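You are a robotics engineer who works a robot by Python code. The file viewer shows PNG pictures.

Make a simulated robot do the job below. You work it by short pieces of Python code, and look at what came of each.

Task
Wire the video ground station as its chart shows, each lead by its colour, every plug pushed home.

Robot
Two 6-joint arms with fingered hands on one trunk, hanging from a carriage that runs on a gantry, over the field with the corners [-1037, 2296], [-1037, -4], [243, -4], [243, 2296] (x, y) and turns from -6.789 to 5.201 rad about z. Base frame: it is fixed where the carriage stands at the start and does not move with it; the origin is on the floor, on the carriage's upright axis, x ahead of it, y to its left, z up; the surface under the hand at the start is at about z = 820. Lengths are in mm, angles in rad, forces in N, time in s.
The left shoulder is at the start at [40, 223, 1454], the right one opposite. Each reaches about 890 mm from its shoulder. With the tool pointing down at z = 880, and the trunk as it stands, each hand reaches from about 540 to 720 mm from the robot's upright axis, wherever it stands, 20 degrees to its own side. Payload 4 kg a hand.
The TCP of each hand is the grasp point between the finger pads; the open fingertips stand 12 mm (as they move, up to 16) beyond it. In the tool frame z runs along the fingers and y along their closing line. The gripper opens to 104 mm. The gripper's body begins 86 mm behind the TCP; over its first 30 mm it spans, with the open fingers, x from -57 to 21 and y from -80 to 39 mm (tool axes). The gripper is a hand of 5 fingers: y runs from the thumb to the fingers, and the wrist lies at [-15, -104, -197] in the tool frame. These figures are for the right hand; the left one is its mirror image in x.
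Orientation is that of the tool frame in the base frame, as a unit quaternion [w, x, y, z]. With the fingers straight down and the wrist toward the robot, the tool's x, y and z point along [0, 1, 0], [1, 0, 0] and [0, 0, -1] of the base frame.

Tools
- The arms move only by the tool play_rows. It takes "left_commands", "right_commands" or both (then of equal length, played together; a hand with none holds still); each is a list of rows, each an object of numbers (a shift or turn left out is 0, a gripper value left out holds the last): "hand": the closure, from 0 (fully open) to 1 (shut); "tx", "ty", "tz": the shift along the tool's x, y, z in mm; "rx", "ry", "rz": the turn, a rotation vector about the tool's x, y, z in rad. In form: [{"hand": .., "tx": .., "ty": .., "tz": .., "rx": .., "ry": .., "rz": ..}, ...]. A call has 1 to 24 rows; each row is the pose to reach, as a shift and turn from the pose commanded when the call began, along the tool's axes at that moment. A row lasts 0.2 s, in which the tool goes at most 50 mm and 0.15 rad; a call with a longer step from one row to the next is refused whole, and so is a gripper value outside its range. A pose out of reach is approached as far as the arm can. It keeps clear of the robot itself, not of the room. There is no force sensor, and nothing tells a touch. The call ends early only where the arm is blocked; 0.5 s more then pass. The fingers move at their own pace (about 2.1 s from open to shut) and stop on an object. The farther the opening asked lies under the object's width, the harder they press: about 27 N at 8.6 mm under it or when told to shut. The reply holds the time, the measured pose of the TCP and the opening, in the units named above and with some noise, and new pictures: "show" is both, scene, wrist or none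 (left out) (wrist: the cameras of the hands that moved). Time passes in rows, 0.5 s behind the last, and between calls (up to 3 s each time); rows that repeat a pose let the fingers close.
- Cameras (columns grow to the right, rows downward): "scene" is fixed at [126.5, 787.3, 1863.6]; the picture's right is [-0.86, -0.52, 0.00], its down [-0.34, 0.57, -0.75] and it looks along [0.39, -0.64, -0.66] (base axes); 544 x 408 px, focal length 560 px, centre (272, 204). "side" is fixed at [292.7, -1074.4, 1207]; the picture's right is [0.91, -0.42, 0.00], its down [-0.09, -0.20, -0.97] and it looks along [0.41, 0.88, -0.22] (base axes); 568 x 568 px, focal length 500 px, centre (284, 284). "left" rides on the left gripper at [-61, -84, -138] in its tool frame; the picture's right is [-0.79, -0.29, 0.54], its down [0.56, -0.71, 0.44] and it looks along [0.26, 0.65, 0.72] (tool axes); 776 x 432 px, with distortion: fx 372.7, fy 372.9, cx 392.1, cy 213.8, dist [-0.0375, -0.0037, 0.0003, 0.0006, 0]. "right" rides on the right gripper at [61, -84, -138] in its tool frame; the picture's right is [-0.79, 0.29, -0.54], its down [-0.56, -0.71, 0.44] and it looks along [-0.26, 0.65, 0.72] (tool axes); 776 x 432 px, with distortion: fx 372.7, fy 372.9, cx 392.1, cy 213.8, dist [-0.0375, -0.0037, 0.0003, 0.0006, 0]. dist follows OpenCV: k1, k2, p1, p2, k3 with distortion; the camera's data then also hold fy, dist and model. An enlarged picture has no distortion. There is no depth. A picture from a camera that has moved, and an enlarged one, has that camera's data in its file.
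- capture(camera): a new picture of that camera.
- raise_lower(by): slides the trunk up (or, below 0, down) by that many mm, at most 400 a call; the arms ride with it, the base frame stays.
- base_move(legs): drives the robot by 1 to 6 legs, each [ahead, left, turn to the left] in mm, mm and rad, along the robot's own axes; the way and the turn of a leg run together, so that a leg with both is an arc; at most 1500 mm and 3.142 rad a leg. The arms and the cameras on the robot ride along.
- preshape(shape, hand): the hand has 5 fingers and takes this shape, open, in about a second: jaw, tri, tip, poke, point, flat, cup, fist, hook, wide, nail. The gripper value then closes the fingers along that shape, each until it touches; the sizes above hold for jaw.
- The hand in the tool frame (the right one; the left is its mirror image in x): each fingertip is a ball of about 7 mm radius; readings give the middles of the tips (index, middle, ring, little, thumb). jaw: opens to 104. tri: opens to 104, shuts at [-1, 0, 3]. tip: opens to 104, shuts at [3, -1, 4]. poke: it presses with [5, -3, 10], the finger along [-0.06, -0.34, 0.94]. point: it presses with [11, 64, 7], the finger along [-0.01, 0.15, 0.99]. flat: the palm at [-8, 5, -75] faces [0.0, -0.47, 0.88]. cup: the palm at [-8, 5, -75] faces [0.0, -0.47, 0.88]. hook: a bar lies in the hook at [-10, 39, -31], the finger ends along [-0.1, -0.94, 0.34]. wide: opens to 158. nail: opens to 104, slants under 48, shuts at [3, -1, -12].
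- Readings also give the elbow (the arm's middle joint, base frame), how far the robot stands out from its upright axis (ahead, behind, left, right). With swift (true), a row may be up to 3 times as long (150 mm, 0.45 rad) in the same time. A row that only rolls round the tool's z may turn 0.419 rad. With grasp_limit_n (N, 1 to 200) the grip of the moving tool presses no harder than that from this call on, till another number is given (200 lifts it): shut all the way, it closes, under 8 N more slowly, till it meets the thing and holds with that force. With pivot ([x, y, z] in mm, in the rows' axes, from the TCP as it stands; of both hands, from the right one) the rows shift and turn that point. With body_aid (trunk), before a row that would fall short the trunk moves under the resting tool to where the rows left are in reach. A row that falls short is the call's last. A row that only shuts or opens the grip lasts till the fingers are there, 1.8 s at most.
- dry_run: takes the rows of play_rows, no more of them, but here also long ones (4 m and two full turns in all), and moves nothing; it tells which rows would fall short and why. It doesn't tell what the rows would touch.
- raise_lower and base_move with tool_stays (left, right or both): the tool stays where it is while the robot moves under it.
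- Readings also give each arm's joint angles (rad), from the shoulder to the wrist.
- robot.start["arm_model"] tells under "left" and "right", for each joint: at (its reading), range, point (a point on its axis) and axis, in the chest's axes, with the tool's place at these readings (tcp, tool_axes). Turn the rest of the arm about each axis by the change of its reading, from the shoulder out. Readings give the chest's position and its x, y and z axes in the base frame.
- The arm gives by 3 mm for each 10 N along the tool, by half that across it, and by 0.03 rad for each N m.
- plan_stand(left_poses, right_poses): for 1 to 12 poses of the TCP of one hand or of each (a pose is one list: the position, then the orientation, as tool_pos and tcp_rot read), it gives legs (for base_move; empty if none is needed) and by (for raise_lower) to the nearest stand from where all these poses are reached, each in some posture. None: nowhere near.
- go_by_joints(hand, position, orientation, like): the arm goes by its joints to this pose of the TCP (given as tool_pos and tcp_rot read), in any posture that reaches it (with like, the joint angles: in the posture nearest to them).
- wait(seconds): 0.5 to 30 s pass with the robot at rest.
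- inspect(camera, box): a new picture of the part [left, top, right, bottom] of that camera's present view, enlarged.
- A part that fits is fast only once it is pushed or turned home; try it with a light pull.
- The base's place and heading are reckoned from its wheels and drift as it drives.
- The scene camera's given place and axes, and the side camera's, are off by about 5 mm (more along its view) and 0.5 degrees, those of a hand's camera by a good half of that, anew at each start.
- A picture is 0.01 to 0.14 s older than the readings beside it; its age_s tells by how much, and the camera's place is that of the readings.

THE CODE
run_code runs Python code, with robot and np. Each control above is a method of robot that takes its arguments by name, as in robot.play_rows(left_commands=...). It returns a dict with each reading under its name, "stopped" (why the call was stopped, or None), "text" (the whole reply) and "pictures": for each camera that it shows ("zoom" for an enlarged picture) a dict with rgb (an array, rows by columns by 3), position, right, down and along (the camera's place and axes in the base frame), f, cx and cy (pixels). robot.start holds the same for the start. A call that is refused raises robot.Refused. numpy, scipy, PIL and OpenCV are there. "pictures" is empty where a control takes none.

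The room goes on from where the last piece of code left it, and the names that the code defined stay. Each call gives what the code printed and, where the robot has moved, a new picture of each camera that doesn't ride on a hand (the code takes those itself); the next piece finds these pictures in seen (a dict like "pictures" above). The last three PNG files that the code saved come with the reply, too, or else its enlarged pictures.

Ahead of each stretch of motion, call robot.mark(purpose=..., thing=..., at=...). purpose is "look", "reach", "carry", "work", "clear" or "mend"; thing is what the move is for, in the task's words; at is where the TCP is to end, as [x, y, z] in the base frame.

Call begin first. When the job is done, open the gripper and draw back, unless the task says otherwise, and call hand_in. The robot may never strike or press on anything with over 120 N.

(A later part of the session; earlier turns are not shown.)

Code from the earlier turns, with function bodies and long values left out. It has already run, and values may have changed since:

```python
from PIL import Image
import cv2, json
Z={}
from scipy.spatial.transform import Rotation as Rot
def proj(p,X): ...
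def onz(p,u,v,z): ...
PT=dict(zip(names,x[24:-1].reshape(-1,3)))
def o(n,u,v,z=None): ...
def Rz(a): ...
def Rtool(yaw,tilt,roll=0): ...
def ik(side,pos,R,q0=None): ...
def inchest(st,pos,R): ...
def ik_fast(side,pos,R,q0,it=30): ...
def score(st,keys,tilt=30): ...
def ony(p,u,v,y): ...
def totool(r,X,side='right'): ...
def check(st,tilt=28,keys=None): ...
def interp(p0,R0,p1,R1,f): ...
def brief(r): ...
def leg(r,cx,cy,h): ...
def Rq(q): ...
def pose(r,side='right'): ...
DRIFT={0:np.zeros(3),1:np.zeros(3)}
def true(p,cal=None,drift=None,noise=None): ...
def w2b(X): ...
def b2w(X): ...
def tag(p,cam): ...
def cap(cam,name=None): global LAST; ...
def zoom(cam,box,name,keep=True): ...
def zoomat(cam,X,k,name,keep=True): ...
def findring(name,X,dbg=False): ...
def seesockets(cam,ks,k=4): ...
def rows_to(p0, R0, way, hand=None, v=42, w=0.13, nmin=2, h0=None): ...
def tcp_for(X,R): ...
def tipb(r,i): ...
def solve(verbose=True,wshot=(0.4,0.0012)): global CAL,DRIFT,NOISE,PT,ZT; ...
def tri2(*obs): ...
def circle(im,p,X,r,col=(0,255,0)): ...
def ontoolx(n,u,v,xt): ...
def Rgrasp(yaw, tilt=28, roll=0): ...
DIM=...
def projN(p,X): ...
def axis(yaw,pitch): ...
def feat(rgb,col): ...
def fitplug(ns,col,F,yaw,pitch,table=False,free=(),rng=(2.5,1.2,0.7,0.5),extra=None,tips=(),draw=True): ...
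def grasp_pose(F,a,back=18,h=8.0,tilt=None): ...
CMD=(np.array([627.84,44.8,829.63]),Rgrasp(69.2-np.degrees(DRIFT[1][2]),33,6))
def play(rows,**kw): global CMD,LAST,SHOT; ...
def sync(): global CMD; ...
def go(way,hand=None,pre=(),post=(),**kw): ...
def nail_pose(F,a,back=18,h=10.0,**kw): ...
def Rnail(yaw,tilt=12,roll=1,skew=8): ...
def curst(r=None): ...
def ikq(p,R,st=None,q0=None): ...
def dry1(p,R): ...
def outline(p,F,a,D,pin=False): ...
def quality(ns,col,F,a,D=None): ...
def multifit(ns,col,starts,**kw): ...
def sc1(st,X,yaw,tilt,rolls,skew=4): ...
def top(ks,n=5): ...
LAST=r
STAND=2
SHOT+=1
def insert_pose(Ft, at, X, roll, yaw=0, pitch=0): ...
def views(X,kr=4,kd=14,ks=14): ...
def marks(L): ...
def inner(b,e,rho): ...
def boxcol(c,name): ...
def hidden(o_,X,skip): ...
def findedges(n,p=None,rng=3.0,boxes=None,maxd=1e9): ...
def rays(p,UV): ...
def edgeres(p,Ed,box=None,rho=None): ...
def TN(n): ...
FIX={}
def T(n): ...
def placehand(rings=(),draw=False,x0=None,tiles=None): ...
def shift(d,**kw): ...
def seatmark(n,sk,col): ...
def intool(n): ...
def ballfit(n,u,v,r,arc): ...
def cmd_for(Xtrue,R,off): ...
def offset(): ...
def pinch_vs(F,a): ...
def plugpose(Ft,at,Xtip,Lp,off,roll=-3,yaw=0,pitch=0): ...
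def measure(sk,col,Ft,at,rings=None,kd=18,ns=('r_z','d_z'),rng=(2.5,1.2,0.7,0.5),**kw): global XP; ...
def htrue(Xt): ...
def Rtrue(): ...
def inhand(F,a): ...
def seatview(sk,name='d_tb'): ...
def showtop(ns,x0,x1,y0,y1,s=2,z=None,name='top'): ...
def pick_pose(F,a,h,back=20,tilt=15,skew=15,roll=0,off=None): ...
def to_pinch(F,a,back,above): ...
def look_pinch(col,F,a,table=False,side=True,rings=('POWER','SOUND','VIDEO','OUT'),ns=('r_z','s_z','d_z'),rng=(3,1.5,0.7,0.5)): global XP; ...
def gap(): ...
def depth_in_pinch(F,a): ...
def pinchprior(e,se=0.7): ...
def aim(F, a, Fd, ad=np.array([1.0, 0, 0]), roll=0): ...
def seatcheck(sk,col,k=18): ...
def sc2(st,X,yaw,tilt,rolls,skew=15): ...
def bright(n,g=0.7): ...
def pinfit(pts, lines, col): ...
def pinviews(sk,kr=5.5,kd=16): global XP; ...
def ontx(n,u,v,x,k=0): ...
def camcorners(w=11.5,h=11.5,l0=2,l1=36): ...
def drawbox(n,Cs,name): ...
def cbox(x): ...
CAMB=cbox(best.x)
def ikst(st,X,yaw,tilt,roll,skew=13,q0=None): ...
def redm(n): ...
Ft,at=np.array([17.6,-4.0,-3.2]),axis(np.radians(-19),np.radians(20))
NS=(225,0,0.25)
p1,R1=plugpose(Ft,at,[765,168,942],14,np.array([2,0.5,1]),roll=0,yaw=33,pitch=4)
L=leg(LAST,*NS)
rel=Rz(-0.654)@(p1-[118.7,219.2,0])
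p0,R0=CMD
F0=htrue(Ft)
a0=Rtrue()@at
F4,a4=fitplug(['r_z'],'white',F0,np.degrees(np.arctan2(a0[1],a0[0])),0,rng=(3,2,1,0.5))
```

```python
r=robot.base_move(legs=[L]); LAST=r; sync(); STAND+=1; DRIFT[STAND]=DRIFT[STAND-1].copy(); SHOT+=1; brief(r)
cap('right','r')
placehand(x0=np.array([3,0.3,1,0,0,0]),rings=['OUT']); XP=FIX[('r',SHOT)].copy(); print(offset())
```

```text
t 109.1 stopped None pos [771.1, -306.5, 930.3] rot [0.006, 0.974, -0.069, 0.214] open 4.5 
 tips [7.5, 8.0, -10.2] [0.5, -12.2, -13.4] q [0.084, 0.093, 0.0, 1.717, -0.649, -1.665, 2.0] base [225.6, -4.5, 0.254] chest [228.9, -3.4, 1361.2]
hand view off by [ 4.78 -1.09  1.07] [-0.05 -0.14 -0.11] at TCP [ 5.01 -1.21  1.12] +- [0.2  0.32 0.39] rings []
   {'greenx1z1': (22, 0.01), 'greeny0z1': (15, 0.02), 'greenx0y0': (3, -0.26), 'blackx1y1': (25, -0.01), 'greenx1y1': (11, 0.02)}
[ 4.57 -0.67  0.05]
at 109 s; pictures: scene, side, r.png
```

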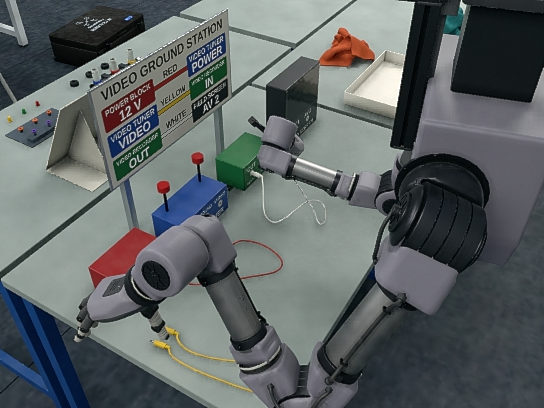

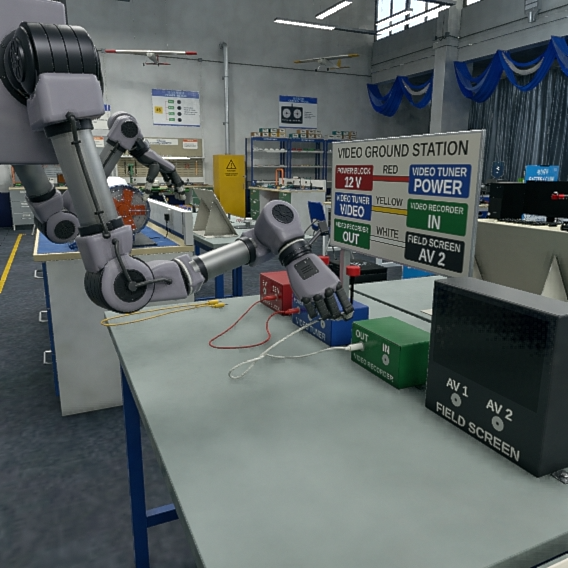

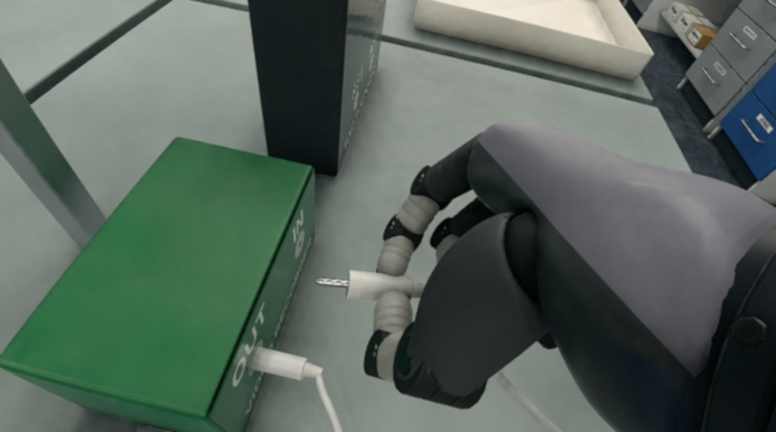

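```python
Ft,at=np.array([17.6,-5.9,-7.1]),axis(np.radians(-23),np.radians(6))
F0=htrue(Ft); a0=Rtrue()@at
zoomat('right',F0-8*a0,5,'r_z',False); zoomat('side',F0-10*a0,12,'d_z',False); bright('d_z'); bright('r_z')
F4,a4=fitplug(['r_z'],'white',F0,np.degrees(np.arctan2(a0[1],a0[0])),np.degrees(np.arcsin(a0[2])),rng=(2,1,0.5),draw=False); inhand(F4,a4)
print(proj(T('d_z'),F4),proj(T('d_z'),F4+12.4*a4),proj(T('d_z'),F4-38*a4)); print(proj(T('r_z'),F4),proj(T('r_z'),F4+12.4*a4))
zoomat('side',[690,-230,860],4,'d_l')
```

```text
white face [ 788.61 -300.37  946.46] yaw 1.4 pitch -4.7 {} tip [ 802.56 -300.04  945.31] used [34] inl 13 sd [0.19 0.41 0.76] [1.13 2.25]
 in hand: face [18.2  -6.53 -9.21] tilt 29.4 skew -10.4; pinch: behind face 17.4, above axis -6.2, left of axis -7.0
[323.72 238.58] [389.66 235.25] [116.71 249.05]
[358.73 232.24] [214.19 209.32]
at 109 s; pictures: d_z.png, r_z.png, d_l.png
```

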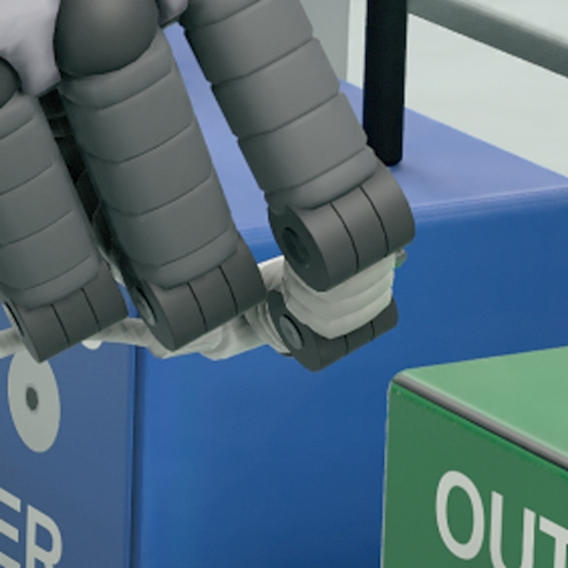

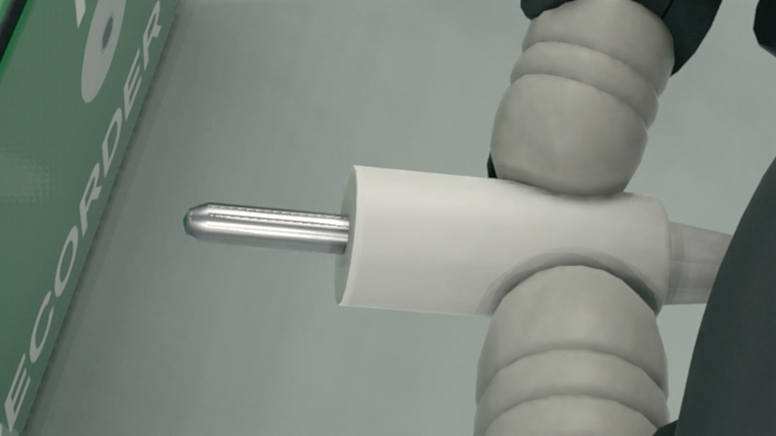

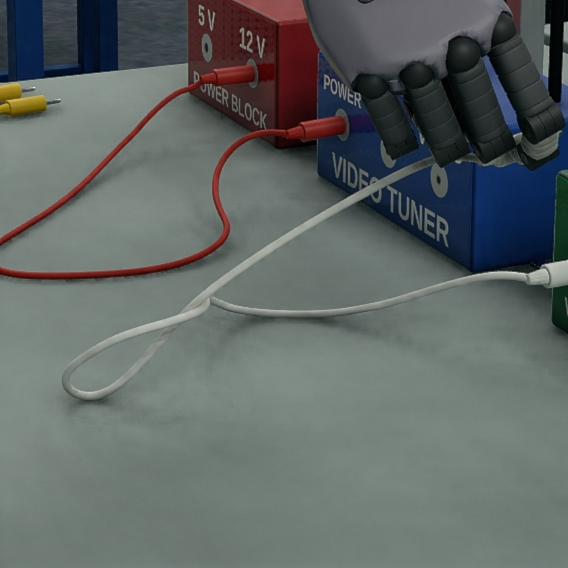

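```python
S=PT['AV2']
F4,a4=pinfit([('r_z',204,221,12.4),('r_z',348,236,0),('d_z',396,261,12.4),('d_z',150,336,-38)],[('r_z',680,263),('r_z',725,268)],'white'); Ft,at=inhand(F4,a4)
for n in ('r_z','d_z'):
    im=np.clip((Z[n]['rgb']/255.)**0.7*255*1.15,0,255).astype('u1')
    for pin in (False,True):
        for q in outline(T(n),F4,a4,DIM['white'],pin)[0]: cv2.circle(im,(int(q[0]*8),int(q[1]*8)),10,(0,255,255) if pin else (0,255,0),-1,cv2.LINE_AA,3)
    Image.fromarray(im).save(n+'.png')
```

```text
face [ 789.7  -303.09  940.52] yaw 10.3 pitch 3.8 residuals [-0.3 -0.5 -0.1  0.7  0.   0.   0.5 -0.  -0.4 -0.1] TIP - SOCKET [-31.63 325.16  77.64]
 in hand: face [17.02 -3.89 -3.25] tilt 20.0 skew -19.3; pinch: behind face 19.2, above axis 2.5, left of axis -1.3
at 109 s; pictures: r_z.png, d_z.png
```

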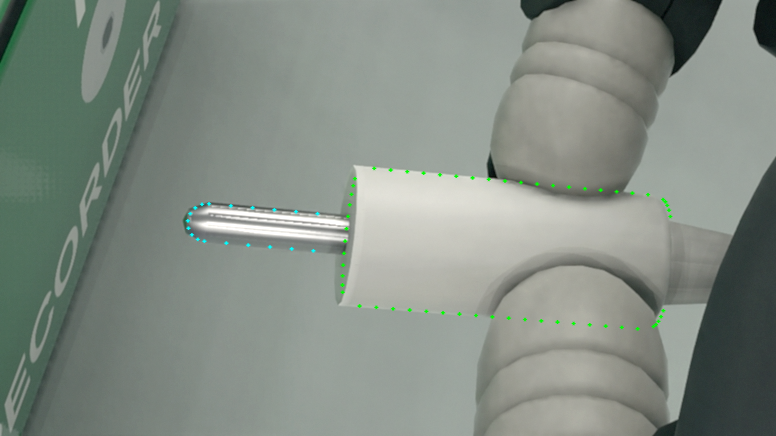

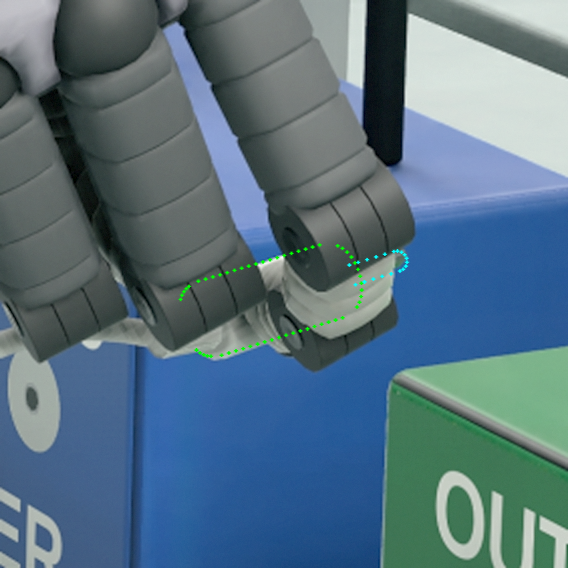

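```python
tips=np.array(LAST['right_fingertips']); n_=tips[0]-tips[4]; n_/=np.linalg.norm(n_)
n_=np.array([0.33,0.938,0.10]); n_/=np.linalg.norm(n_)
P0=Ft-19.2*at
for ang in (10,15,20,22):
    a_=Rot.from_rotvec(-n_*np.radians(ang)).apply(at); print(ang,'tilt %.1f skew %.1f'%(np.degrees(np.arcsin(a_[2])),np.degrees(np.arctan2(a_[1],a_[0]))),'camera ahead',((CAMB-P0)@a_).max().round(1),'boot end',(P0-18.8*a_).round(1))
at2=Rot.from_rotvec(-n_*np.radians(20)).apply(at)
def Rflat(a_,n_,yaw):
    y=n_-a_*(a_@n_); y/=np.linalg.norm(y); z=np.cross(a_,y)
    return Rz(np.radians(yaw)-DRIFT[STAND][2])@Rtool(0,0,0)@np.array([a_,y,z])
R1=Rflat(at2,n_,8); off=np.array([4.6,-0.7,0.3])
pT=lambda X:w2b(np.array(X,float)-off)-R1@P0
p1=pT([849,-345,904+14]); print(p1,ikq(p1,R1))
for nm,t in [('index',tips[0]),('thumb',tips[4]),('midPIP',[-12,35,-30]),('midDIP',[-12,6,-32]),('ringPIP',[-30,30,-34]),('littlePIP',[-48,24,-44]),('cam',CAMB[3])]: print(nm,(R1@(np.array(t)-P0)).round(1))
```

```text
10 tilt 30.0 skew -20.4 camera ahead 21.3 boot end [-15.3   7.8 -19.2]
15 tilt 35.0 skew -21.0 camera ahead 7.3 boot end [-14.4   7.6 -20.6]
20 tilt 39.9 skew -21.6 camera ahead -5.8 boot end [-13.4   7.4 -21.9]
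22 tilt 41.9 skew -21.9 camera ahead -11.0 boot end [-13.    7.3 -22.4]
[ 851.53 -344.41  910.5 ] (array([ 0.14,  0.22,  0.  ,  1.49, -0.53, -1.33,  2.31]), np.float64(7.834050346327e-06), np.float64(0.622493710245352), array([ 116.92, -298.39, -328.21]))
index [ 4.5 -7.3  4.2]
thumb [ 0.2 13.8  5.1]
midPIP [-26.9 -30.    3.2]
midDIP [-23.9  -1.7   8.8]
ringPIP [-42.2 -21.5  -4.4]
littlePIP [-61.2 -12.1  -7.3]
cam [-19.9  84.2 168.1]
at 109 s; pictures: none, as the robot has not moved
```

```python
robot.mark(purpose='carry',thing='white plug, to the recorder top to turn it in the pinch (camera clearance at the screen)',at=[float(v) for v in pT([849,-345,910])])
p0,R0=CMD
r=go([(p1+[-22,10,11],interp(p0,R0,p1,R1,0.8)[1]),(p1,R1)],hand=1.0,v=22,w=0.09,grasp_limit_n=18)
placehand(x0=XP,rings=[]); XP=FIX[('r',SHOT)].copy(); print(offset(),'axis point',htrue(P0))
F0=htrue(Ft); a0=Rtrue()@at
zoomat('right',F0-8*a0,5,'r_z',False); zoomat('side',F0-14*a0,14,'d_z',False)
def over(F,a,ns=('r_z','d_z'),col='white'):
    for n in ns:
        im=np.clip((Z[n]['rgb']/255.)**0.7*255*1.15,0,255).astype('u1')
        for pin in (False,True):
            for q in outline(T(n),F,a,DIM[col],pin)[0][::2]: cv2.circle(im,(int(q[0]*8),int(q[1]*8)),10,(0,255,255) if pin else (255,0,255),-1,cv2.LINE_AA,3)
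        Image.fromarray(im).save(n+'.png')
over(F0,a0)
```

```text
5 rows
t 111.3 stopped None pos [853.0, -344.1, 908.3] rot [-0.039, 0.934, -0.092, 0.342] open 5.2 
 tips [6.6, 7.5, -11.9] [0.5, -12.2, -13.4] q [0.143, 0.216, 0.0, 1.485, -0.541, -1.33, 2.307] base [225.7, -5.0, 0.254] chest [229.1, -3.5, 1361.2]
 measured - commanded [ 1.47  0.31 -2.2 ] [-0.28  0.    0.09]
hand view off by [ 4.31 -1.26  2.09] [-0.   -0.16 -0.09] at TCP [ 4.65 -1.32  2.19] +- [0.6  0.63 1.01] rings []
   {'greenx1z1': (30, 0.01), 'greeny0z1': (8, -0.01), 'greenx0y0': (1, 1.13), 'blackx1y1': (18, 0.0)}
[6.33 0.59 0.17] axis point [ 850.73 -343.72  917.86]
at 111 s; pictures: scene, side, r_z.png, d_z.png
```

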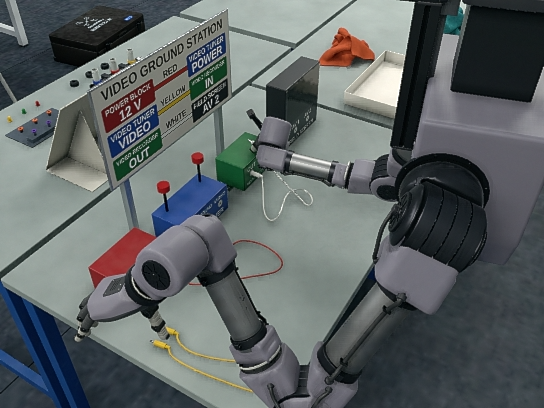

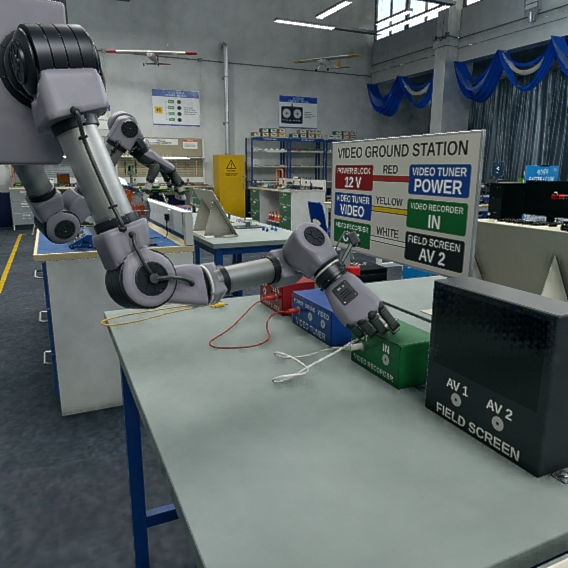

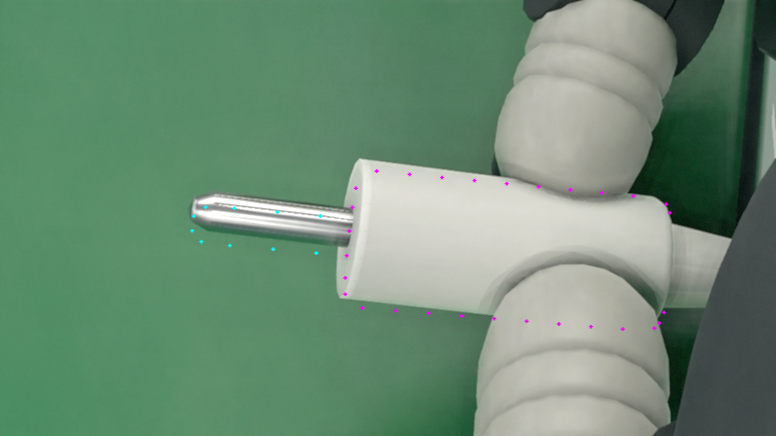

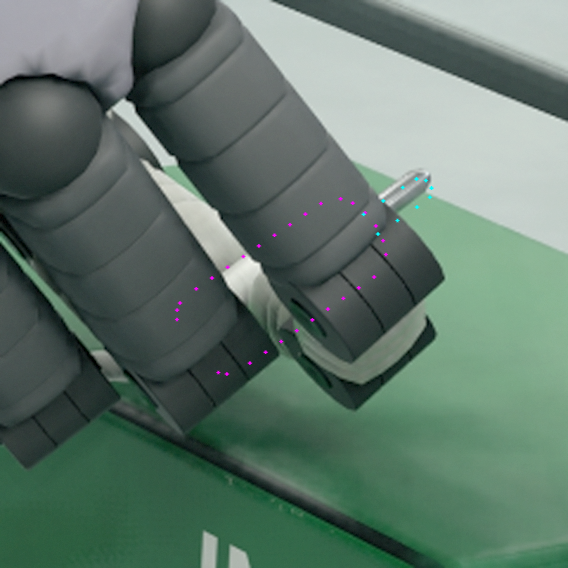

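```python
robot.mark(purpose='work',thing='white plug, turned in the pinch on the recorder top',at=[float(v) for v in CMD[0]+[-1.5,0,-9.3]])
r=shift([-1.5,0,-9.3],v=3,hand=1.0,grasp_limit_n=9)
placehand(x0=XP,rings=[]); XP=FIX[('r',SHOT)].copy(); print(offset(),'axis point',htrue(P0))
F0=htrue(P0+19.2*at2); a0=Rtrue()@at2
zoomat('right',F0-8*a0,5,'r_z',False); zoomat('side',F0-14*a0,14,'d_z',False); over(F0,a0)
```

```text
4 rows
t 112.5 stopped None pos [850.1, -343.1, 902.2] rot [-0.039, 0.934, -0.091, 0.343] open 6.4 
 tips [6.6, 7.5, -11.9] [2.1, -13.0, -13.8] q [0.134, 0.213, 0.0, 1.475, -0.548, -1.312, 2.321] base [225.7, -5.0, 0.254] chest [229.3, -5.3, 1361.0]
 measured - commanded [0.07 1.31 1.  ] [-0.33 -0.11  0.19]
hand view off by [ 4.88 -2.13  2.4 ] [ 0.03 -0.07 -0.18] at TCP [ 4.85 -2.16  2.41] +- [0.62 0.61 0.97] rings []
   {'greenx1z1': (28, 0.02), 'greeny0z1': (8, -0.02), 'greenx0y0': (1, 1.79), 'blackx1y1': (21, -0.0)}
[5.89 0.92 3.17] axis point [ 848.8  -343.39  911.57]
at 112 s; pictures: scene, side, r_z.png, d_z.png
```

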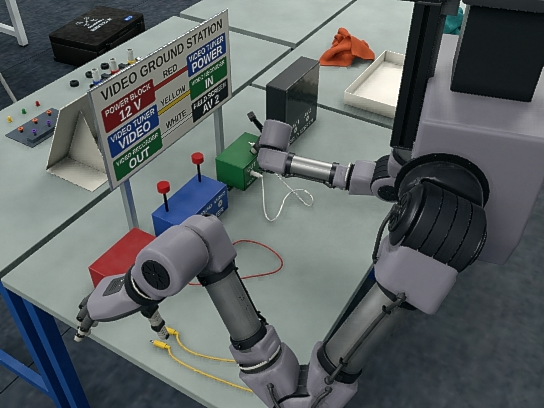

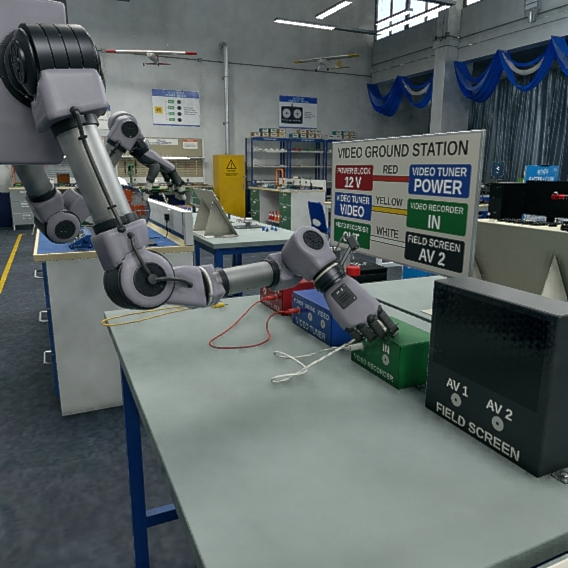

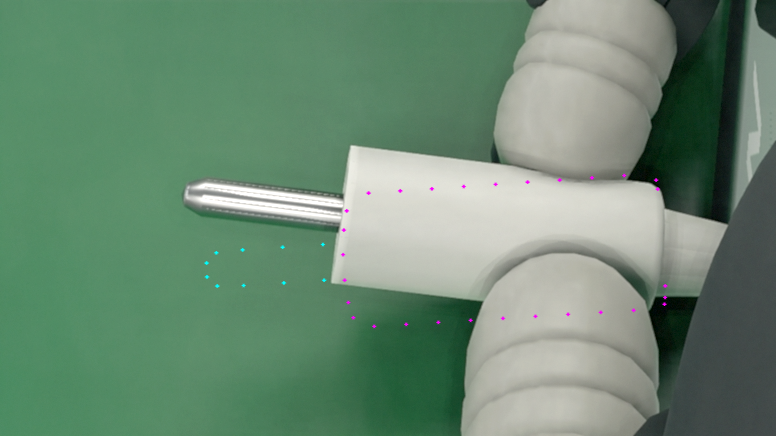

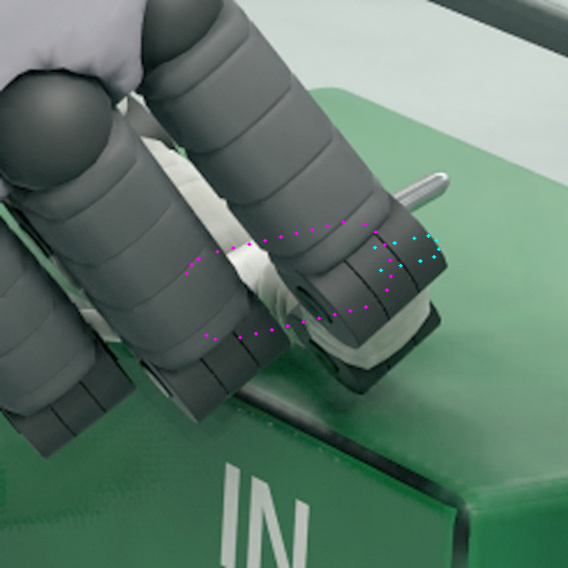

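```python
F4,a4=pinfit([('r_z',203,196,12.4),('r_z',341,214,0),('d_z',437,184,12.4)],[('r_z',675,253),('r_z',715,258),('d_z',405,200)],'white'); Fx,ax=inhand(F4,a4)
print('rear',F4-28*a4,'boot end',F4-38*a4)
zoomat('scene',F4-14*a4,16,'s_z',False); over(F4,a4,('s_z','d_z','r_z'))
```

```text
face [ 867.64 -341.98  918.43] yaw 3.5 pitch 14.7 residuals [ 0.  -0.4 -0.2  0.4  0.3  0.  -0.1 -0.1 -0. ] TIP - SOCKET [ 46.09 284.58  58.17]
 in hand: face [18.16 -2.95 -2.81] tilt 25.7 skew -14.9; pinch: behind face 20.1, above axis 0.6, left of axis -1.7
rear [ 840.61 -343.62  911.32] boot end [ 830.96 -344.2   908.78]
at 112 s; pictures: s_z.png, d_z.png, r_z.png
```

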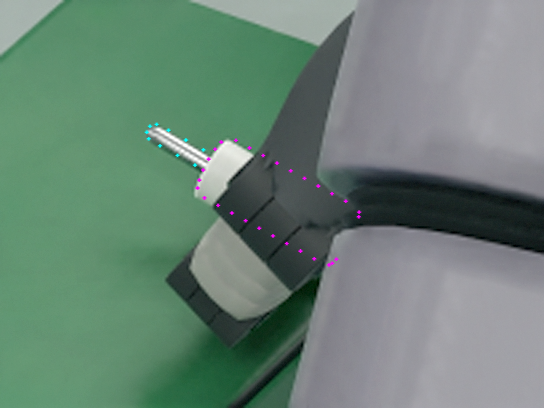

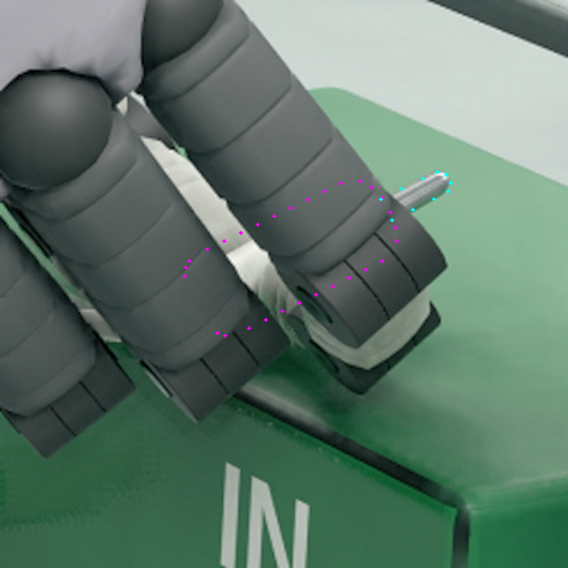

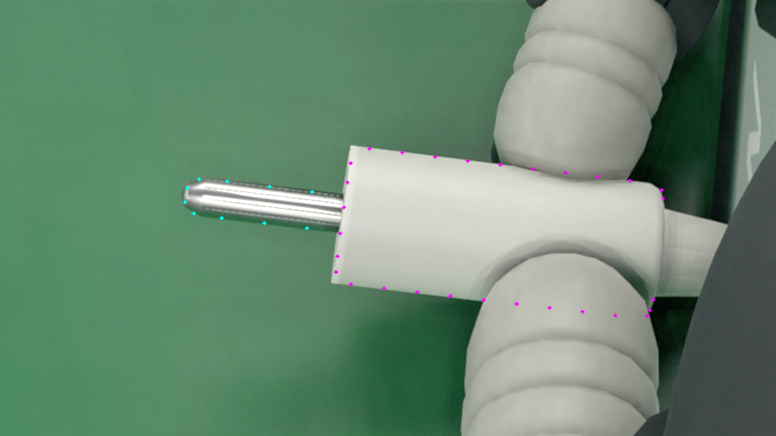

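```python
zoom('right',[330,170,500,420],'r_f',False); bright('r_f')
zoomat('side',F4-22*a4+[0,-14,-6],22,'d_f',False); bright('d_f')
print(Z['r_f']['rgb'].shape)
for nm,n,u,v in [('thumb corner','s_z',235,345),('index corner','d_z',360,393),('middle corner','d_z',197,420)]:
    for z in (904,906,908,910):
        X=onz(T(n),u,v,z); print(nm,z,X.round(1),(Rtrue().T@(X-htrue([0,0,0]))).round(1),proj(T('r_f'),X).round(0))
print(Rtrue())
```

```text
(436, 776, 3)
thumb corner 904 [ 845.2 -313.9  904. ] [-13.3 -25.3  -6.1] [349. 331.]
thumb corner 906 [ 843.8 -311.6  906. ] [-13.6 -27.6  -8.6] [353. 340.]
thumb corner 908 [ 842.3 -309.3  908. ] [-13.9 -29.9 -11. ] [357. 348.]
thumb corner 910 [ 840.8 -307.   910. ] [-14.2 -32.2 -13.5] [361. 358.]
index corner 904 [ 848.3 -367.   904. ] [-0.5 26.3 -4.6] [362. 140.]
index corner 906 [ 844.7 -371.6  906. ] [-1.  31.1 -8.5] [376. 123.]
index corner 908 [ 841.1 -376.2  908. ] [ -1.5  35.8 -12.4] [389. 106.]
index corner 910 [ 837.5 -380.8  910. ] [ -2.   40.6 -16.3] [402.  90.]
middle corner 904 [ 822.2 -366.8  904. ] [-20.   29.9 -21.5] [454. 145.]
middle corner 906 [ 818.8 -371.4  906. ] [-20.4  34.6 -25.3] [466. 128.]
middle corner 908 [ 815.4 -376.   908. ] [-20.7  39.4 -29.1] [479. 110.]
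middle corner 910 [ 812.  -380.6  910. ] [-21.1  44.1 -32.9] [492.  93.]
[[ 0.75 -0.14  0.65]
 [-0.2  -0.98  0.01]
 [ 0.63 -0.14 -0.76]]
at 112 s; pictures: r_f.png, d_f.png
```

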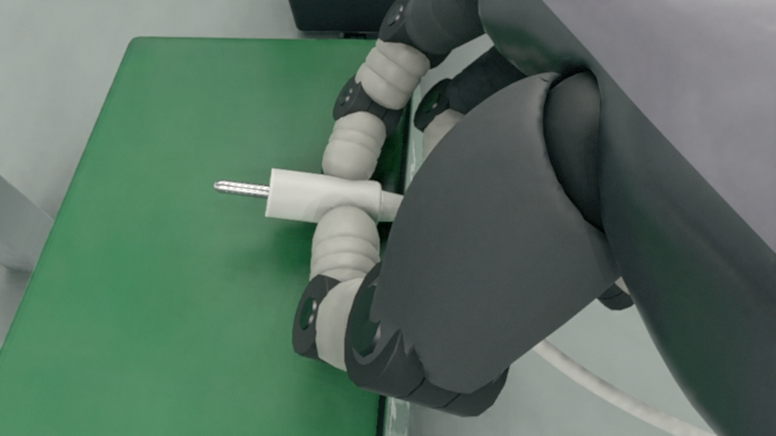

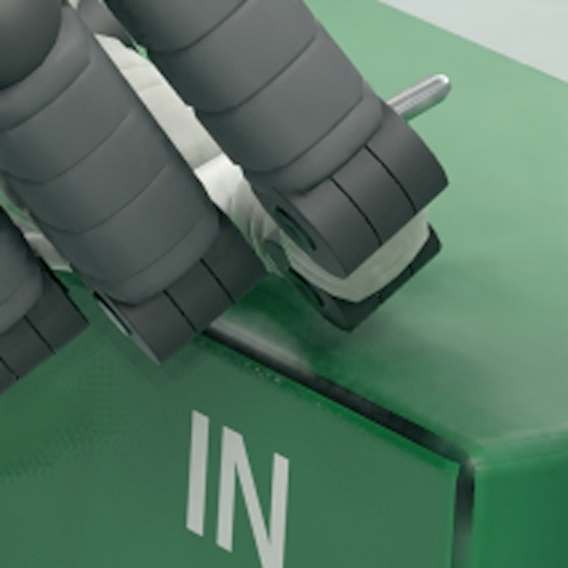

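```python
Pp=Fx-20.1*ax
axr=Rz(-DRIFT[STAND][2])@np.array([np.sin(np.radians(4)),-np.cos(np.radians(4)),0])
R1=Rot.from_rotvec(axr*np.radians(12)).as_matrix()@CMD[1]; p1=CMD[0]+CMD[1]@Pp-R1@Pp+[0.5,0,0]
print(ikq(p1,R1),(R1@[0,0,1]))
r=go([(p1,R1)],hand=1.0,w=0.06,nmin=4,grasp_limit_n=6)
placehand(x0=XP,rings=[]); XP=FIX[('r',SHOT)].copy(); print(offset(),'axis point',htrue(Pp))
at2=Rot.from_rotvec(-n_*np.radians(12)).apply(ax)
F0=htrue(Pp+20.1*at2); a0=Rtrue()@at2
zoomat('right',F0-8*a0,5,'r_z',False); zoomat('side',F0-14*a0,14,'d_z',False); zoomat('scene',F0-14*a0,16,'s_z',False); over(F0,a0,('r_z','d_z','s_z'))
```

```text
(array([ 0.05,  0.21,  0.  ,  1.48, -0.66, -1.11,  2.55]), np.float64(0.0008074286222510269), np.float64(0.45429095299692435), array([  86.34, -295.6 , -334.51])) [ 0.79  0.02 -0.61]
5 rows
t 113.8 stopped None pos [851.5, -343.5, 903.7] rot [-0.056, 0.893, -0.088, 0.438] open 5.7 
 tips [6.8, 7.9, -10.9] [1.2, -13.0, -13.5] q [0.045, 0.216, 0.0, 1.478, -0.658, -1.11, 2.552] base [225.7, -5.0, 0.254] chest [229.0, -5.1, 1361.0]
 measured - commanded [-0.73  0.79  0.78] [-0.33 -0.13  0.26]
hand view off by [ 5.27 -0.68  2.75] [ 0.04  0.24 -0.18] at TCP [ 4.45 -0.79  2.42] +- [0.52 0.47 0.61] rings []
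   {'greenx1z1': (29, 0.0), 'greeny0z1': (10, -0.01), 'greenx0y0': (1, -0.08), 'blackx1y1': (24, -0.01)}
[5.08 0.14 3.16] axis point [ 847.92 -343.94  913.32]
at 114 s; pictures: scene, side, r_z.png, d_z.png, s_z.png
```

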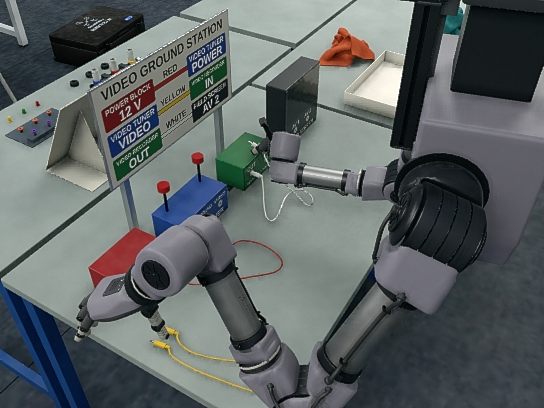

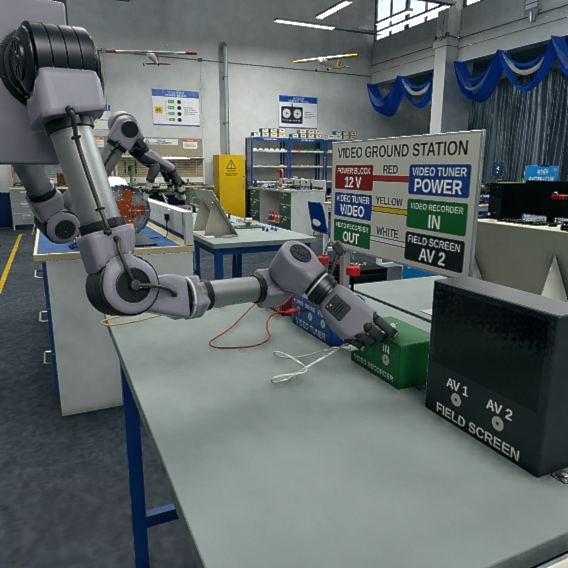

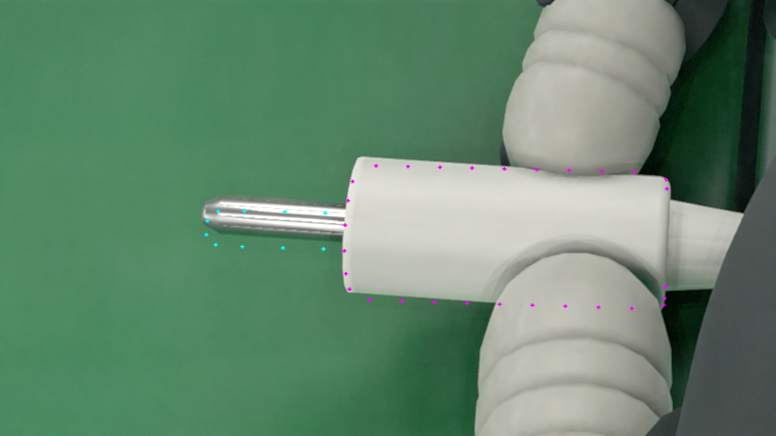

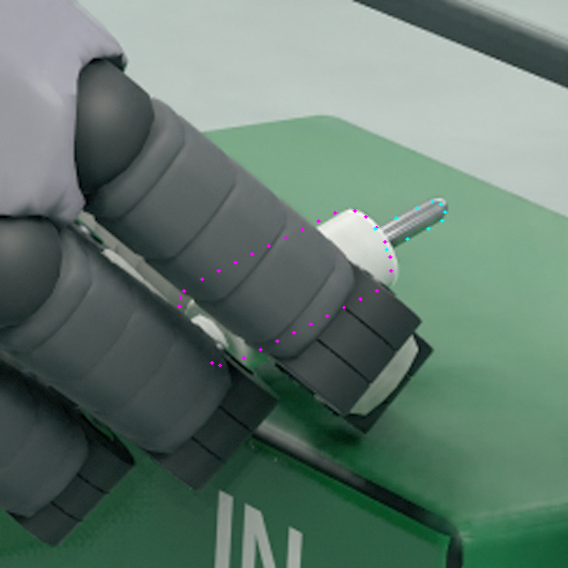

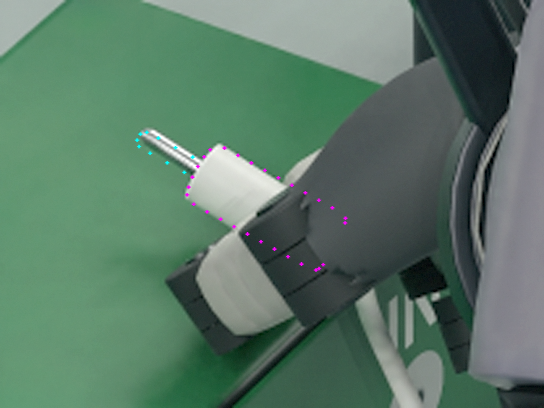

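```python
F4,a4=pinfit([('r_z',221,215,12.4),('r_z',356,224,0),('d_z',438,208,12.4),('s_z',151,135,12.4)],[('r_z',675,246),('r_z',715,249),('d_z',395,234),('s_z',195,166)],'white'); Ft,at=inhand(F4,a4)
P0=Ft-19.5*at; print('camera ahead of the pinch',((CAMB-P0)@at).max())
def camgap(p,R,off=np.array([5,0,0])): return 834.9-max(b2w(p+R@c)[0]+off[0] for c in CAMB)
for roll in (-15,-8,-3,5):
    for dx in (-10,20):
        p,R=plugpose(Ft,at,S+[dx,0,0],14,np.array([5,0,0.5]),roll=roll); q,e,mg,el=ikq(p,R); print(roll,dx,p.round(0),q.round(2),round(mg,2),'cam gap',round(camgap(p,R),1),'hand z',R[:,2].round(2))
print('now',Rtrue()[:,2])
```

```text
face [ 867.54 -343.64  918.17] yaw 3.5 pitch 20.5 residuals [-0.1  0.7 -0.2  0.3 -0.3 -0.4  0.6 -1.2 -0.2 -0.1  0.2  0.6] TIP - SOCKET [ 45.56 282.91  59.25]
 in hand: face [16.11 -1.66  1.06] tilt 31.9 skew -15.2; pinch: behind face 20.1, above axis 2.9, left of axis -0.8
camera ahead of the pinch 10.111744757966775
-15 -10 [ 793. -629.  855.] [ 0.04  0.6   0.    0.95 -0.58 -0.98  2.53] 0.47 cam gap 33.2 hand z [ 0.53 -0.33 -0.78]
-15 20 [ 823. -629.  855.] [ 0.18  0.58  0.    0.78 -0.64 -0.91  2.52] 0.48 cam gap 3.2 hand z [ 0.53 -0.33 -0.78]
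-8 -10 [ 793. -628.  855.] [ 0.01  0.65  0.    1.03 -0.38 -0.98  2.45] 0.56 cam gap 33.2 hand z [ 0.53 -0.24 -0.82]
-8 20 [ 823. -628.  855.] [ 0.16  0.61  0.    0.87 -0.44 -0.92  2.41] 0.59 cam gap 3.2 hand z [ 0.53 -0.24 -0.82]
-3 -10 [ 793. -627.  855.] [-0.    0.68  0.    1.08 -0.24 -0.99  2.4 ] 0.6 cam gap 33.2 hand z [ 0.53 -0.16 -0.83]
-3 20 [ 823. -627.  855.] [ 0.14  0.64  0.    0.92 -0.29 -0.93  2.35] 0.66 cam gap 3.2 hand z [ 0.53 -0.16 -0.83]
5 -10 [ 793. -626.  856.] [-0.03  0.74  0.    1.13 -0.01 -0.99  2.33] 0.67 cam gap 33.2 hand z [ 0.53 -0.05 -0.85]
5 20 [ 823. -626.  856.] [ 0.13  0.69  0.    0.97 -0.06 -0.95  2.25] 0.75 cam gap 3.2 hand z [ 0.53 -0.05 -0.85]
now [ 0.79  0.02 -0.61]
at 114 s; pictures: none, as the robot has not moved
```

```python
IDXF=np.array([[7,10,-12],[7.5,31,-17],[8.5,43,-37],[10,33,-82.]])
im=np.clip((Z['d_z']['rgb']/255.)**0.7*255*1.15,0,255).astype('u1')
for t in IDXF:
    q=proj(T('d_z'),htrue(t)); cv2.circle(im,(int(q[0]),int(q[1])),4,(0,255,255),-1)
Image.fromarray(im).save('d_z.png')
cs=T('d_z')['position']
def los(p,R,X,off=np.array([5,0,0.5])):
    d=(X-cs)/np.linalg.norm(X-cs); P=np.vstack([np.linspace(IDXF[i],IDXF[i+1],10) for i in range(3)]); W=np.array([b2w(p+R@t)+off for t in P])-cs
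    return np.linalg.norm(W-np.outer(W@d,d),axis=1).min()
for roll in (-25,-18,-10,-3,5,15):
    p,R=plugpose(Ft,at,S-[10,0,0],14,np.array([5,0,0.5]),roll=roll)
    print(roll,[round(los(p,R,S-[k,0,0]),1) for k in (0,11,24)],ikq(p,R)[2].round(2))
```

```text
-25 [np.float64(15.0), np.float64(8.0), np.float64(4.1)] 0.33
-18 [np.float64(14.2), np.float64(6.7), np.float64(1.1)] 0.44
-10 [np.float64(13.3), np.float64(6.1), np.float64(2.0)] 0.53
-3 [np.float64(11.8), np.float64(4.7), np.float64(3.8)] 0.6
5 [np.float64(12.4), np.float64(5.2), np.float64(3.7)] 0.67
15 [np.float64(13.0), np.float64(5.8), np.float64(3.2)] 0.75
at 114 s; pictures: d_z.png
```

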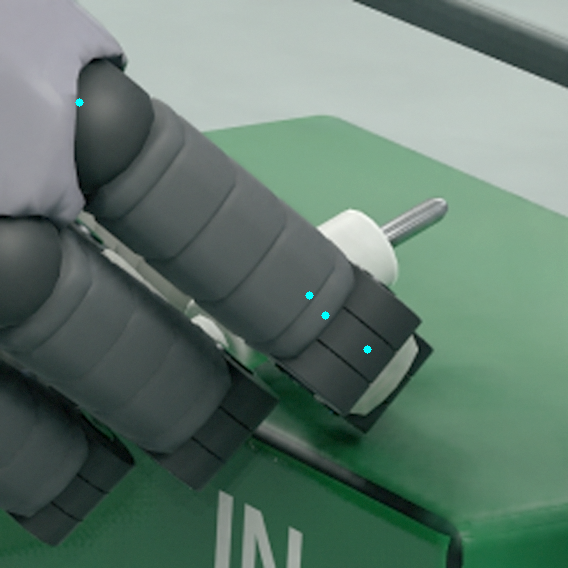

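```python
print('now',los(CMD[0],CMD[1],F4+12.4*a4,np.array([5,0,3])),los(CMD[0],CMD[1],F4,np.array([5,0,3])))
for pitch in (0,5,10):
  for roll in (-50,-42,-34,-25,-10,10,20,30,40,50):
    p,R=plugpose(Ft,at,S-[6,0,0],14,np.array([5,0,0.5]),roll=roll,pitch=pitch); q,e,mg,el=ikq(p,R); a=axis(0,np.radians(pitch))
    print(pitch,roll,[round(float(los(p,R,X)),1) for X in (S,S-[6,0,0]-1.6*a,S-[6,0,0]-8*a)],round(mg,2),round(e,3),q.round(2))
```

```text
now 19.901470604241652 10.012864420813274
0 -50 [21.7, 17.8, 14.4] 0.0 0.302 [ 0.54  0.49  0.    0.03 -1.73 -1.16  3.  ]
0 -42 [18.3, 14.9, 12.3] 0.0 0.02 [ 0.29  0.5   0.    0.35 -1.39 -1.05  3.  ]
0 -34 [15.0, 11.2, 9.1] 0.17 0.0 [ 0.18  0.52  0.    0.59 -1.14 -1.    2.83]
0 -25 [12.2, 7.5, 4.5] 0.33 0.0 [ 0.11  0.55  0.    0.78 -0.88 -0.97  2.67]
0 -10 [10.5, 5.5, 1.2] 0.54 0.0 [ 0.04  0.63  0.    0.99 -0.44 -0.97  2.46]
0 10 [9.9, 4.9, 1.0] 0.72 0.001 [-0.01  0.77  0.    1.13  0.13 -0.98  2.28]
0 20 [9.9, 5.1, 1.8] 0.82 0.0 [-0.02  0.84  0.    1.13  0.41 -0.97  2.18]
0 30 [8.2, 3.5, 1.4] 0.96 0.001 [ 0.01  0.9   0.    1.08  0.7  -0.96  2.05]
0 40 [11.0, 8.4, 8.0] 0.91 0.001 [ 0.1   0.93  0.    0.94  0.96 -0.99  1.85]
0 50 [22.0, 18.8, 14.8] 0.6 0.0 [ 0.33  0.92  0.    0.64  1.13 -1.08  1.57]
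5 -50 [22.3, 18.2, 14.7] 0.0 0.389 [ 0.62  0.49  0.    0.03 -1.79 -1.2   3.  ]
5 -42 [19.0, 14.9, 12.1] 0.0 0.202 [ 0.34  0.49  0.    0.22 -1.48 -1.05  3.  ]
5 -34 [16.2, 11.6, 8.3] 0.01 0.0 [ 0.2   0.51  0.    0.53 -1.21 -0.99  2.99]
5 -25 [14.3, 9.1, 4.7] 0.18 0.0 [ 0.11  0.55  0.    0.74 -0.95 -0.94  2.82]
5 -10 [13.3, 8.2, 3.7] 0.4 0.0 [ 0.01  0.63  0.    0.97 -0.51 -0.91  2.6 ]
5 10 [14.3, 9.2, 4.8] 0.62 0.0 [-0.06  0.77  0.    1.14  0.08 -0.88  2.38]
5 20 [14.3, 9.4, 5.1] 0.73 0.001 [-0.08  0.85  0.    1.15  0.38 -0.86  2.27]
5 30 [12.9, 8.0, 3.7] 0.89 0.0 [-0.07  0.91  0.    1.11  0.7  -0.84  2.11]
5 40 [17.9, 14.9, 12.8] 0.96 0.0 [ 0.01  0.95  0.    1.    1.02 -0.87  1.88]
5 50 [25.4, 20.5, 16.2] 0.7 0.0 [ 0.2   0.95  0.    0.73  1.25 -0.98  1.58]
10 -50 [23.3, 18.8, 15.2] 0.0 0.58 [ 0.64  0.49  0.    0.03 -1.79 -1.26  3.  ]
10 -42 [20.4, 15.6, 12.1] 0.0 0.399 [ 0.41  0.49  0.    0.07 -1.58 -1.06  3.  ]
10 -34 [18.1, 12.9, 8.8] 0.0 0.153 [ 0.22  0.51  0.    0.45 -1.29 -0.98  3.  ]
10 -25 [16.7, 11.5, 6.6] 0.03 0.0 [ 0.11  0.54  0.    0.69 -1.03 -0.92  2.98]
10 -10 [16.7, 11.6, 6.8] 0.26 0.0 [-0.    0.62  0.    0.94 -0.59 -0.85  2.74]
10 10 [18.8, 13.9, 9.3] 0.5 0.0 [-0.1   0.76  0.    1.13  0.01 -0.78  2.5 ]
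10 20 [19.3, 14.3, 9.8] 0.64 0.0 [-0.13  0.84  0.    1.15  0.33 -0.74  2.36]
10 30 [18.9, 14.3, 9.9] 0.83 0.0 [-0.12  0.91  0.    1.13  0.69 -0.71  2.17]
10 40 [24.7, 20.9, 16.3] 0.99 0.0 [-0.06  0.95  0.    1.03  1.06 -0.74  1.89]
10 50 [26.9, 22.1, 17.5] 0.74 0.0 [ 0.12  0.96  0.    0.78  1.36 -0.87  1.55]
at 114 s; pictures: none, as the robot has not moved
```

```python
off=np.array([5.3,0.3,0.5])
robot.mark(purpose='carry',thing='white lead, second plug to FIELD SCREEN AV 2',at=[float(v) for v in plugpose(Ft,at,S-[8,0,0],14,off,roll=5,pitch=12)[0]])
def rollof(R,at):
    a=R@at; y=np.array([0,1.,0])-at*at[1]; y/=np.linalg.norm(y); return np.degrees(np.arcsin(-(R@y)[2]/np.cos(np.arcsin(a[2]))))
print('roll now',rollof(CMD[1],at),rollof(plugpose(Ft,at,S,14,off,roll=5,pitch=12)[1],at))
r0=rollof(CMD[1],at)
way=[(CMD[0]+[-3,0,10],CMD[1]),plugpose(Ft,at,[838,-362,932],14,off,roll=r0,yaw=3,pitch=18),plugpose(Ft,at,[803,-440,915],14,off,roll=0,yaw=2,pitch=15),
     plugpose(Ft,at,[803,-570,878],14,off,roll=4,pitch=12),plugpose(Ft,at,[813,-621,865],14,off,roll=5,pitch=12),plugpose(Ft,at,S-[8,0,0],14,off,roll=5,pitch=12)]
for p,R in way: print(p.round(0),ikq(p,R)[2].round(2),round(camgap(p,R)))
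r=go(way,hand=1.0,pre=[{'hand':1.0}],v=28,w=0.1,grasp_limit_n=20)
cap('right','r'); pinviews('AV2')
```

```text
roll now 6.5733121496351865 4.999999999999999
[ 849. -344.  913.] 0.48 36
[ 809. -363.  916.] 0.5 70
[ 773. -442.  900.] 0.39 94
[ 772. -571.  864.] 0.3 86
[ 782. -621.  851.] 0.34 76
[ 796. -626.  850.] 0.38 62
15 rows
t 117.3 stopped None pos [797.5, -626.7, 848.5] rot [-0.021, 0.919, -0.118, 0.376] open 4.5 
 tips [6.6, 7.3, -12.5] [-0.3, -12.9, -12.8] q [-0.098, 0.719, 0.0, 1.079, -0.19, -0.754, 2.63] base [225.7, -5.0, 0.254] chest [228.9, -5.1, 1361.0]
 measured - commanded [ 1.04 -0.56 -1.47] [-0.18 -0.26 -0.08]
hand view off by [ 3.5  -0.69  1.41] [-0.04 -0.08  0.07] at TCP [ 3.8  -0.76  1.52] +- [0.66 0.56 1.26] rings [('AV2', [-0.0, -0.0])]
   {'blackx0y0': (18, 0.0)}
r_p ring [156.3 234.2] expected ball [266. 222.] face [414.9 232.7] boot end [874.4 265.8]
d_p ring [451.4 236.4] expected ball [381.5 266.9] face [276.5 323.9] boot end [-53.7 503.2]
expected tip - socket [-7.85 -0.99  0.06] axis [0.98 0.   0.21]
at 117 s; pictures: scene, side, r.png, r_p.png, d_p.png
```

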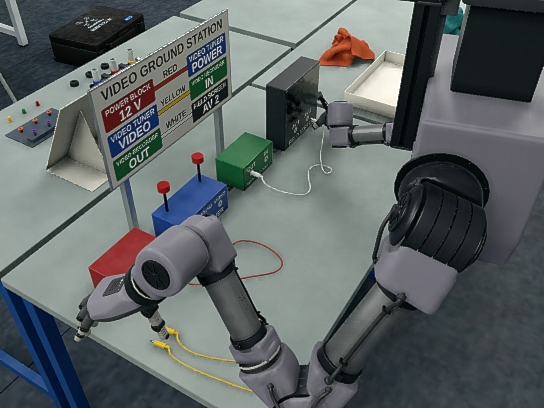

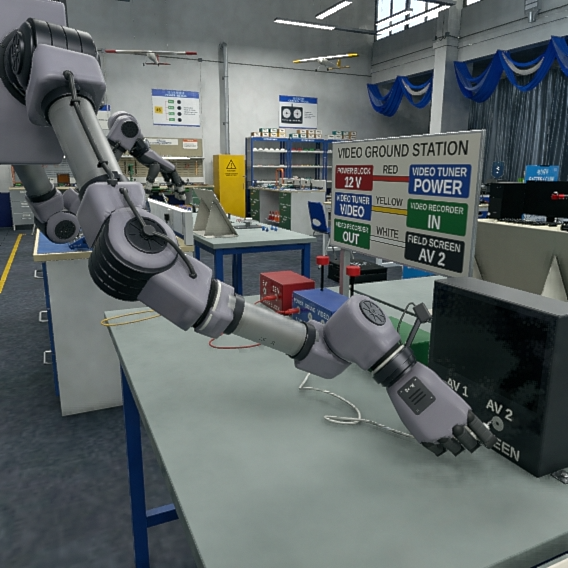

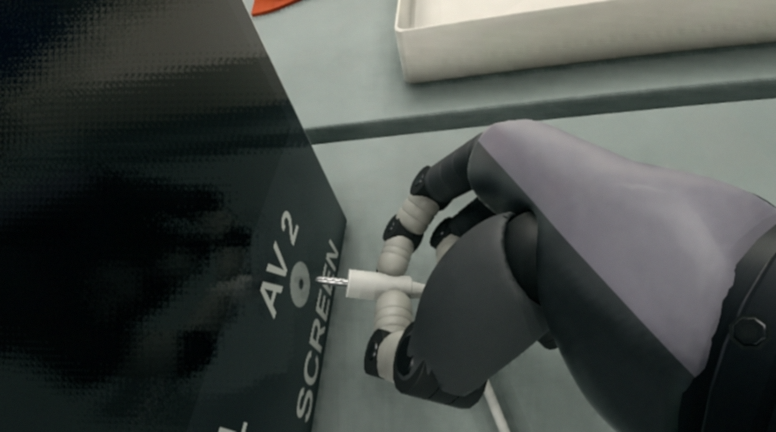

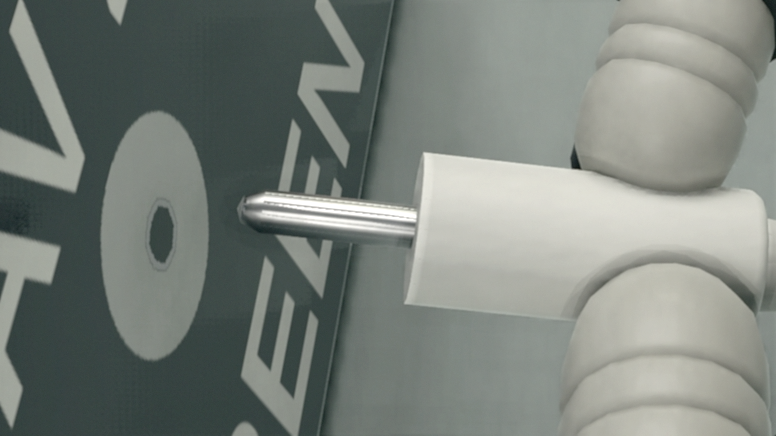

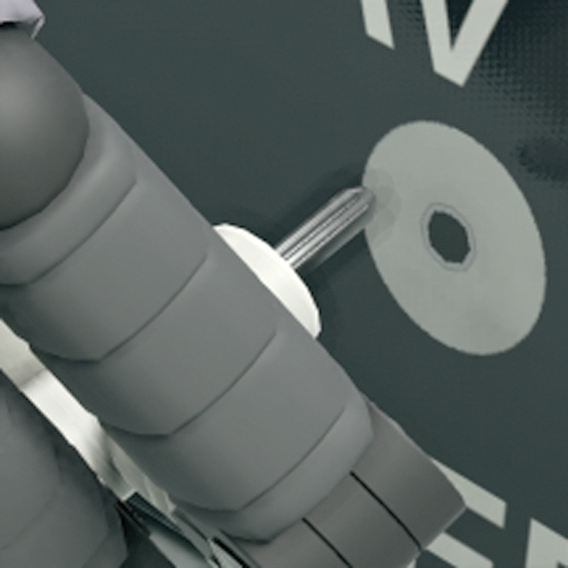

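```python
zoomat('scene',S-[20,0,0],18,'s_p',False)
F4,a4=pinfit([('r_p',259,211,12.4),('r_p',414,228,0),('d_p',361,203,12.4)],[('r_p',772,264),('d_p',290,256)],'white'); Fx,ax=inhand(F4,a4)
over(F4,a4,('r_p','d_p','s_p'))
P0=Fx-19.5*ax; print('camera ahead of the pinch',((CAMB-P0)@ax).max(),'gap now',834.9-max(htrue(c)[0] for c in CAMB))
```

```text
face [ 812.43 -625.3   864.67] yaw 2.1 pitch 20.0 residuals [ 0.2 -0.2  0.2  0.3 -0.5 -0.  -0.2 -0. ] TIP - SOCKET [-9.49  0.92  5.65]
 in hand: face [17.61 -3.34 -2.49] tilt 24.0 skew -16.7; pinch: behind face 19.9, above axis 1.7, left of axis -1.5
camera ahead of the pinch 34.597483608822266 gap now 62.33665677719546
at 117 s; pictures: r_p.png, d_p.png, s_p.png
```

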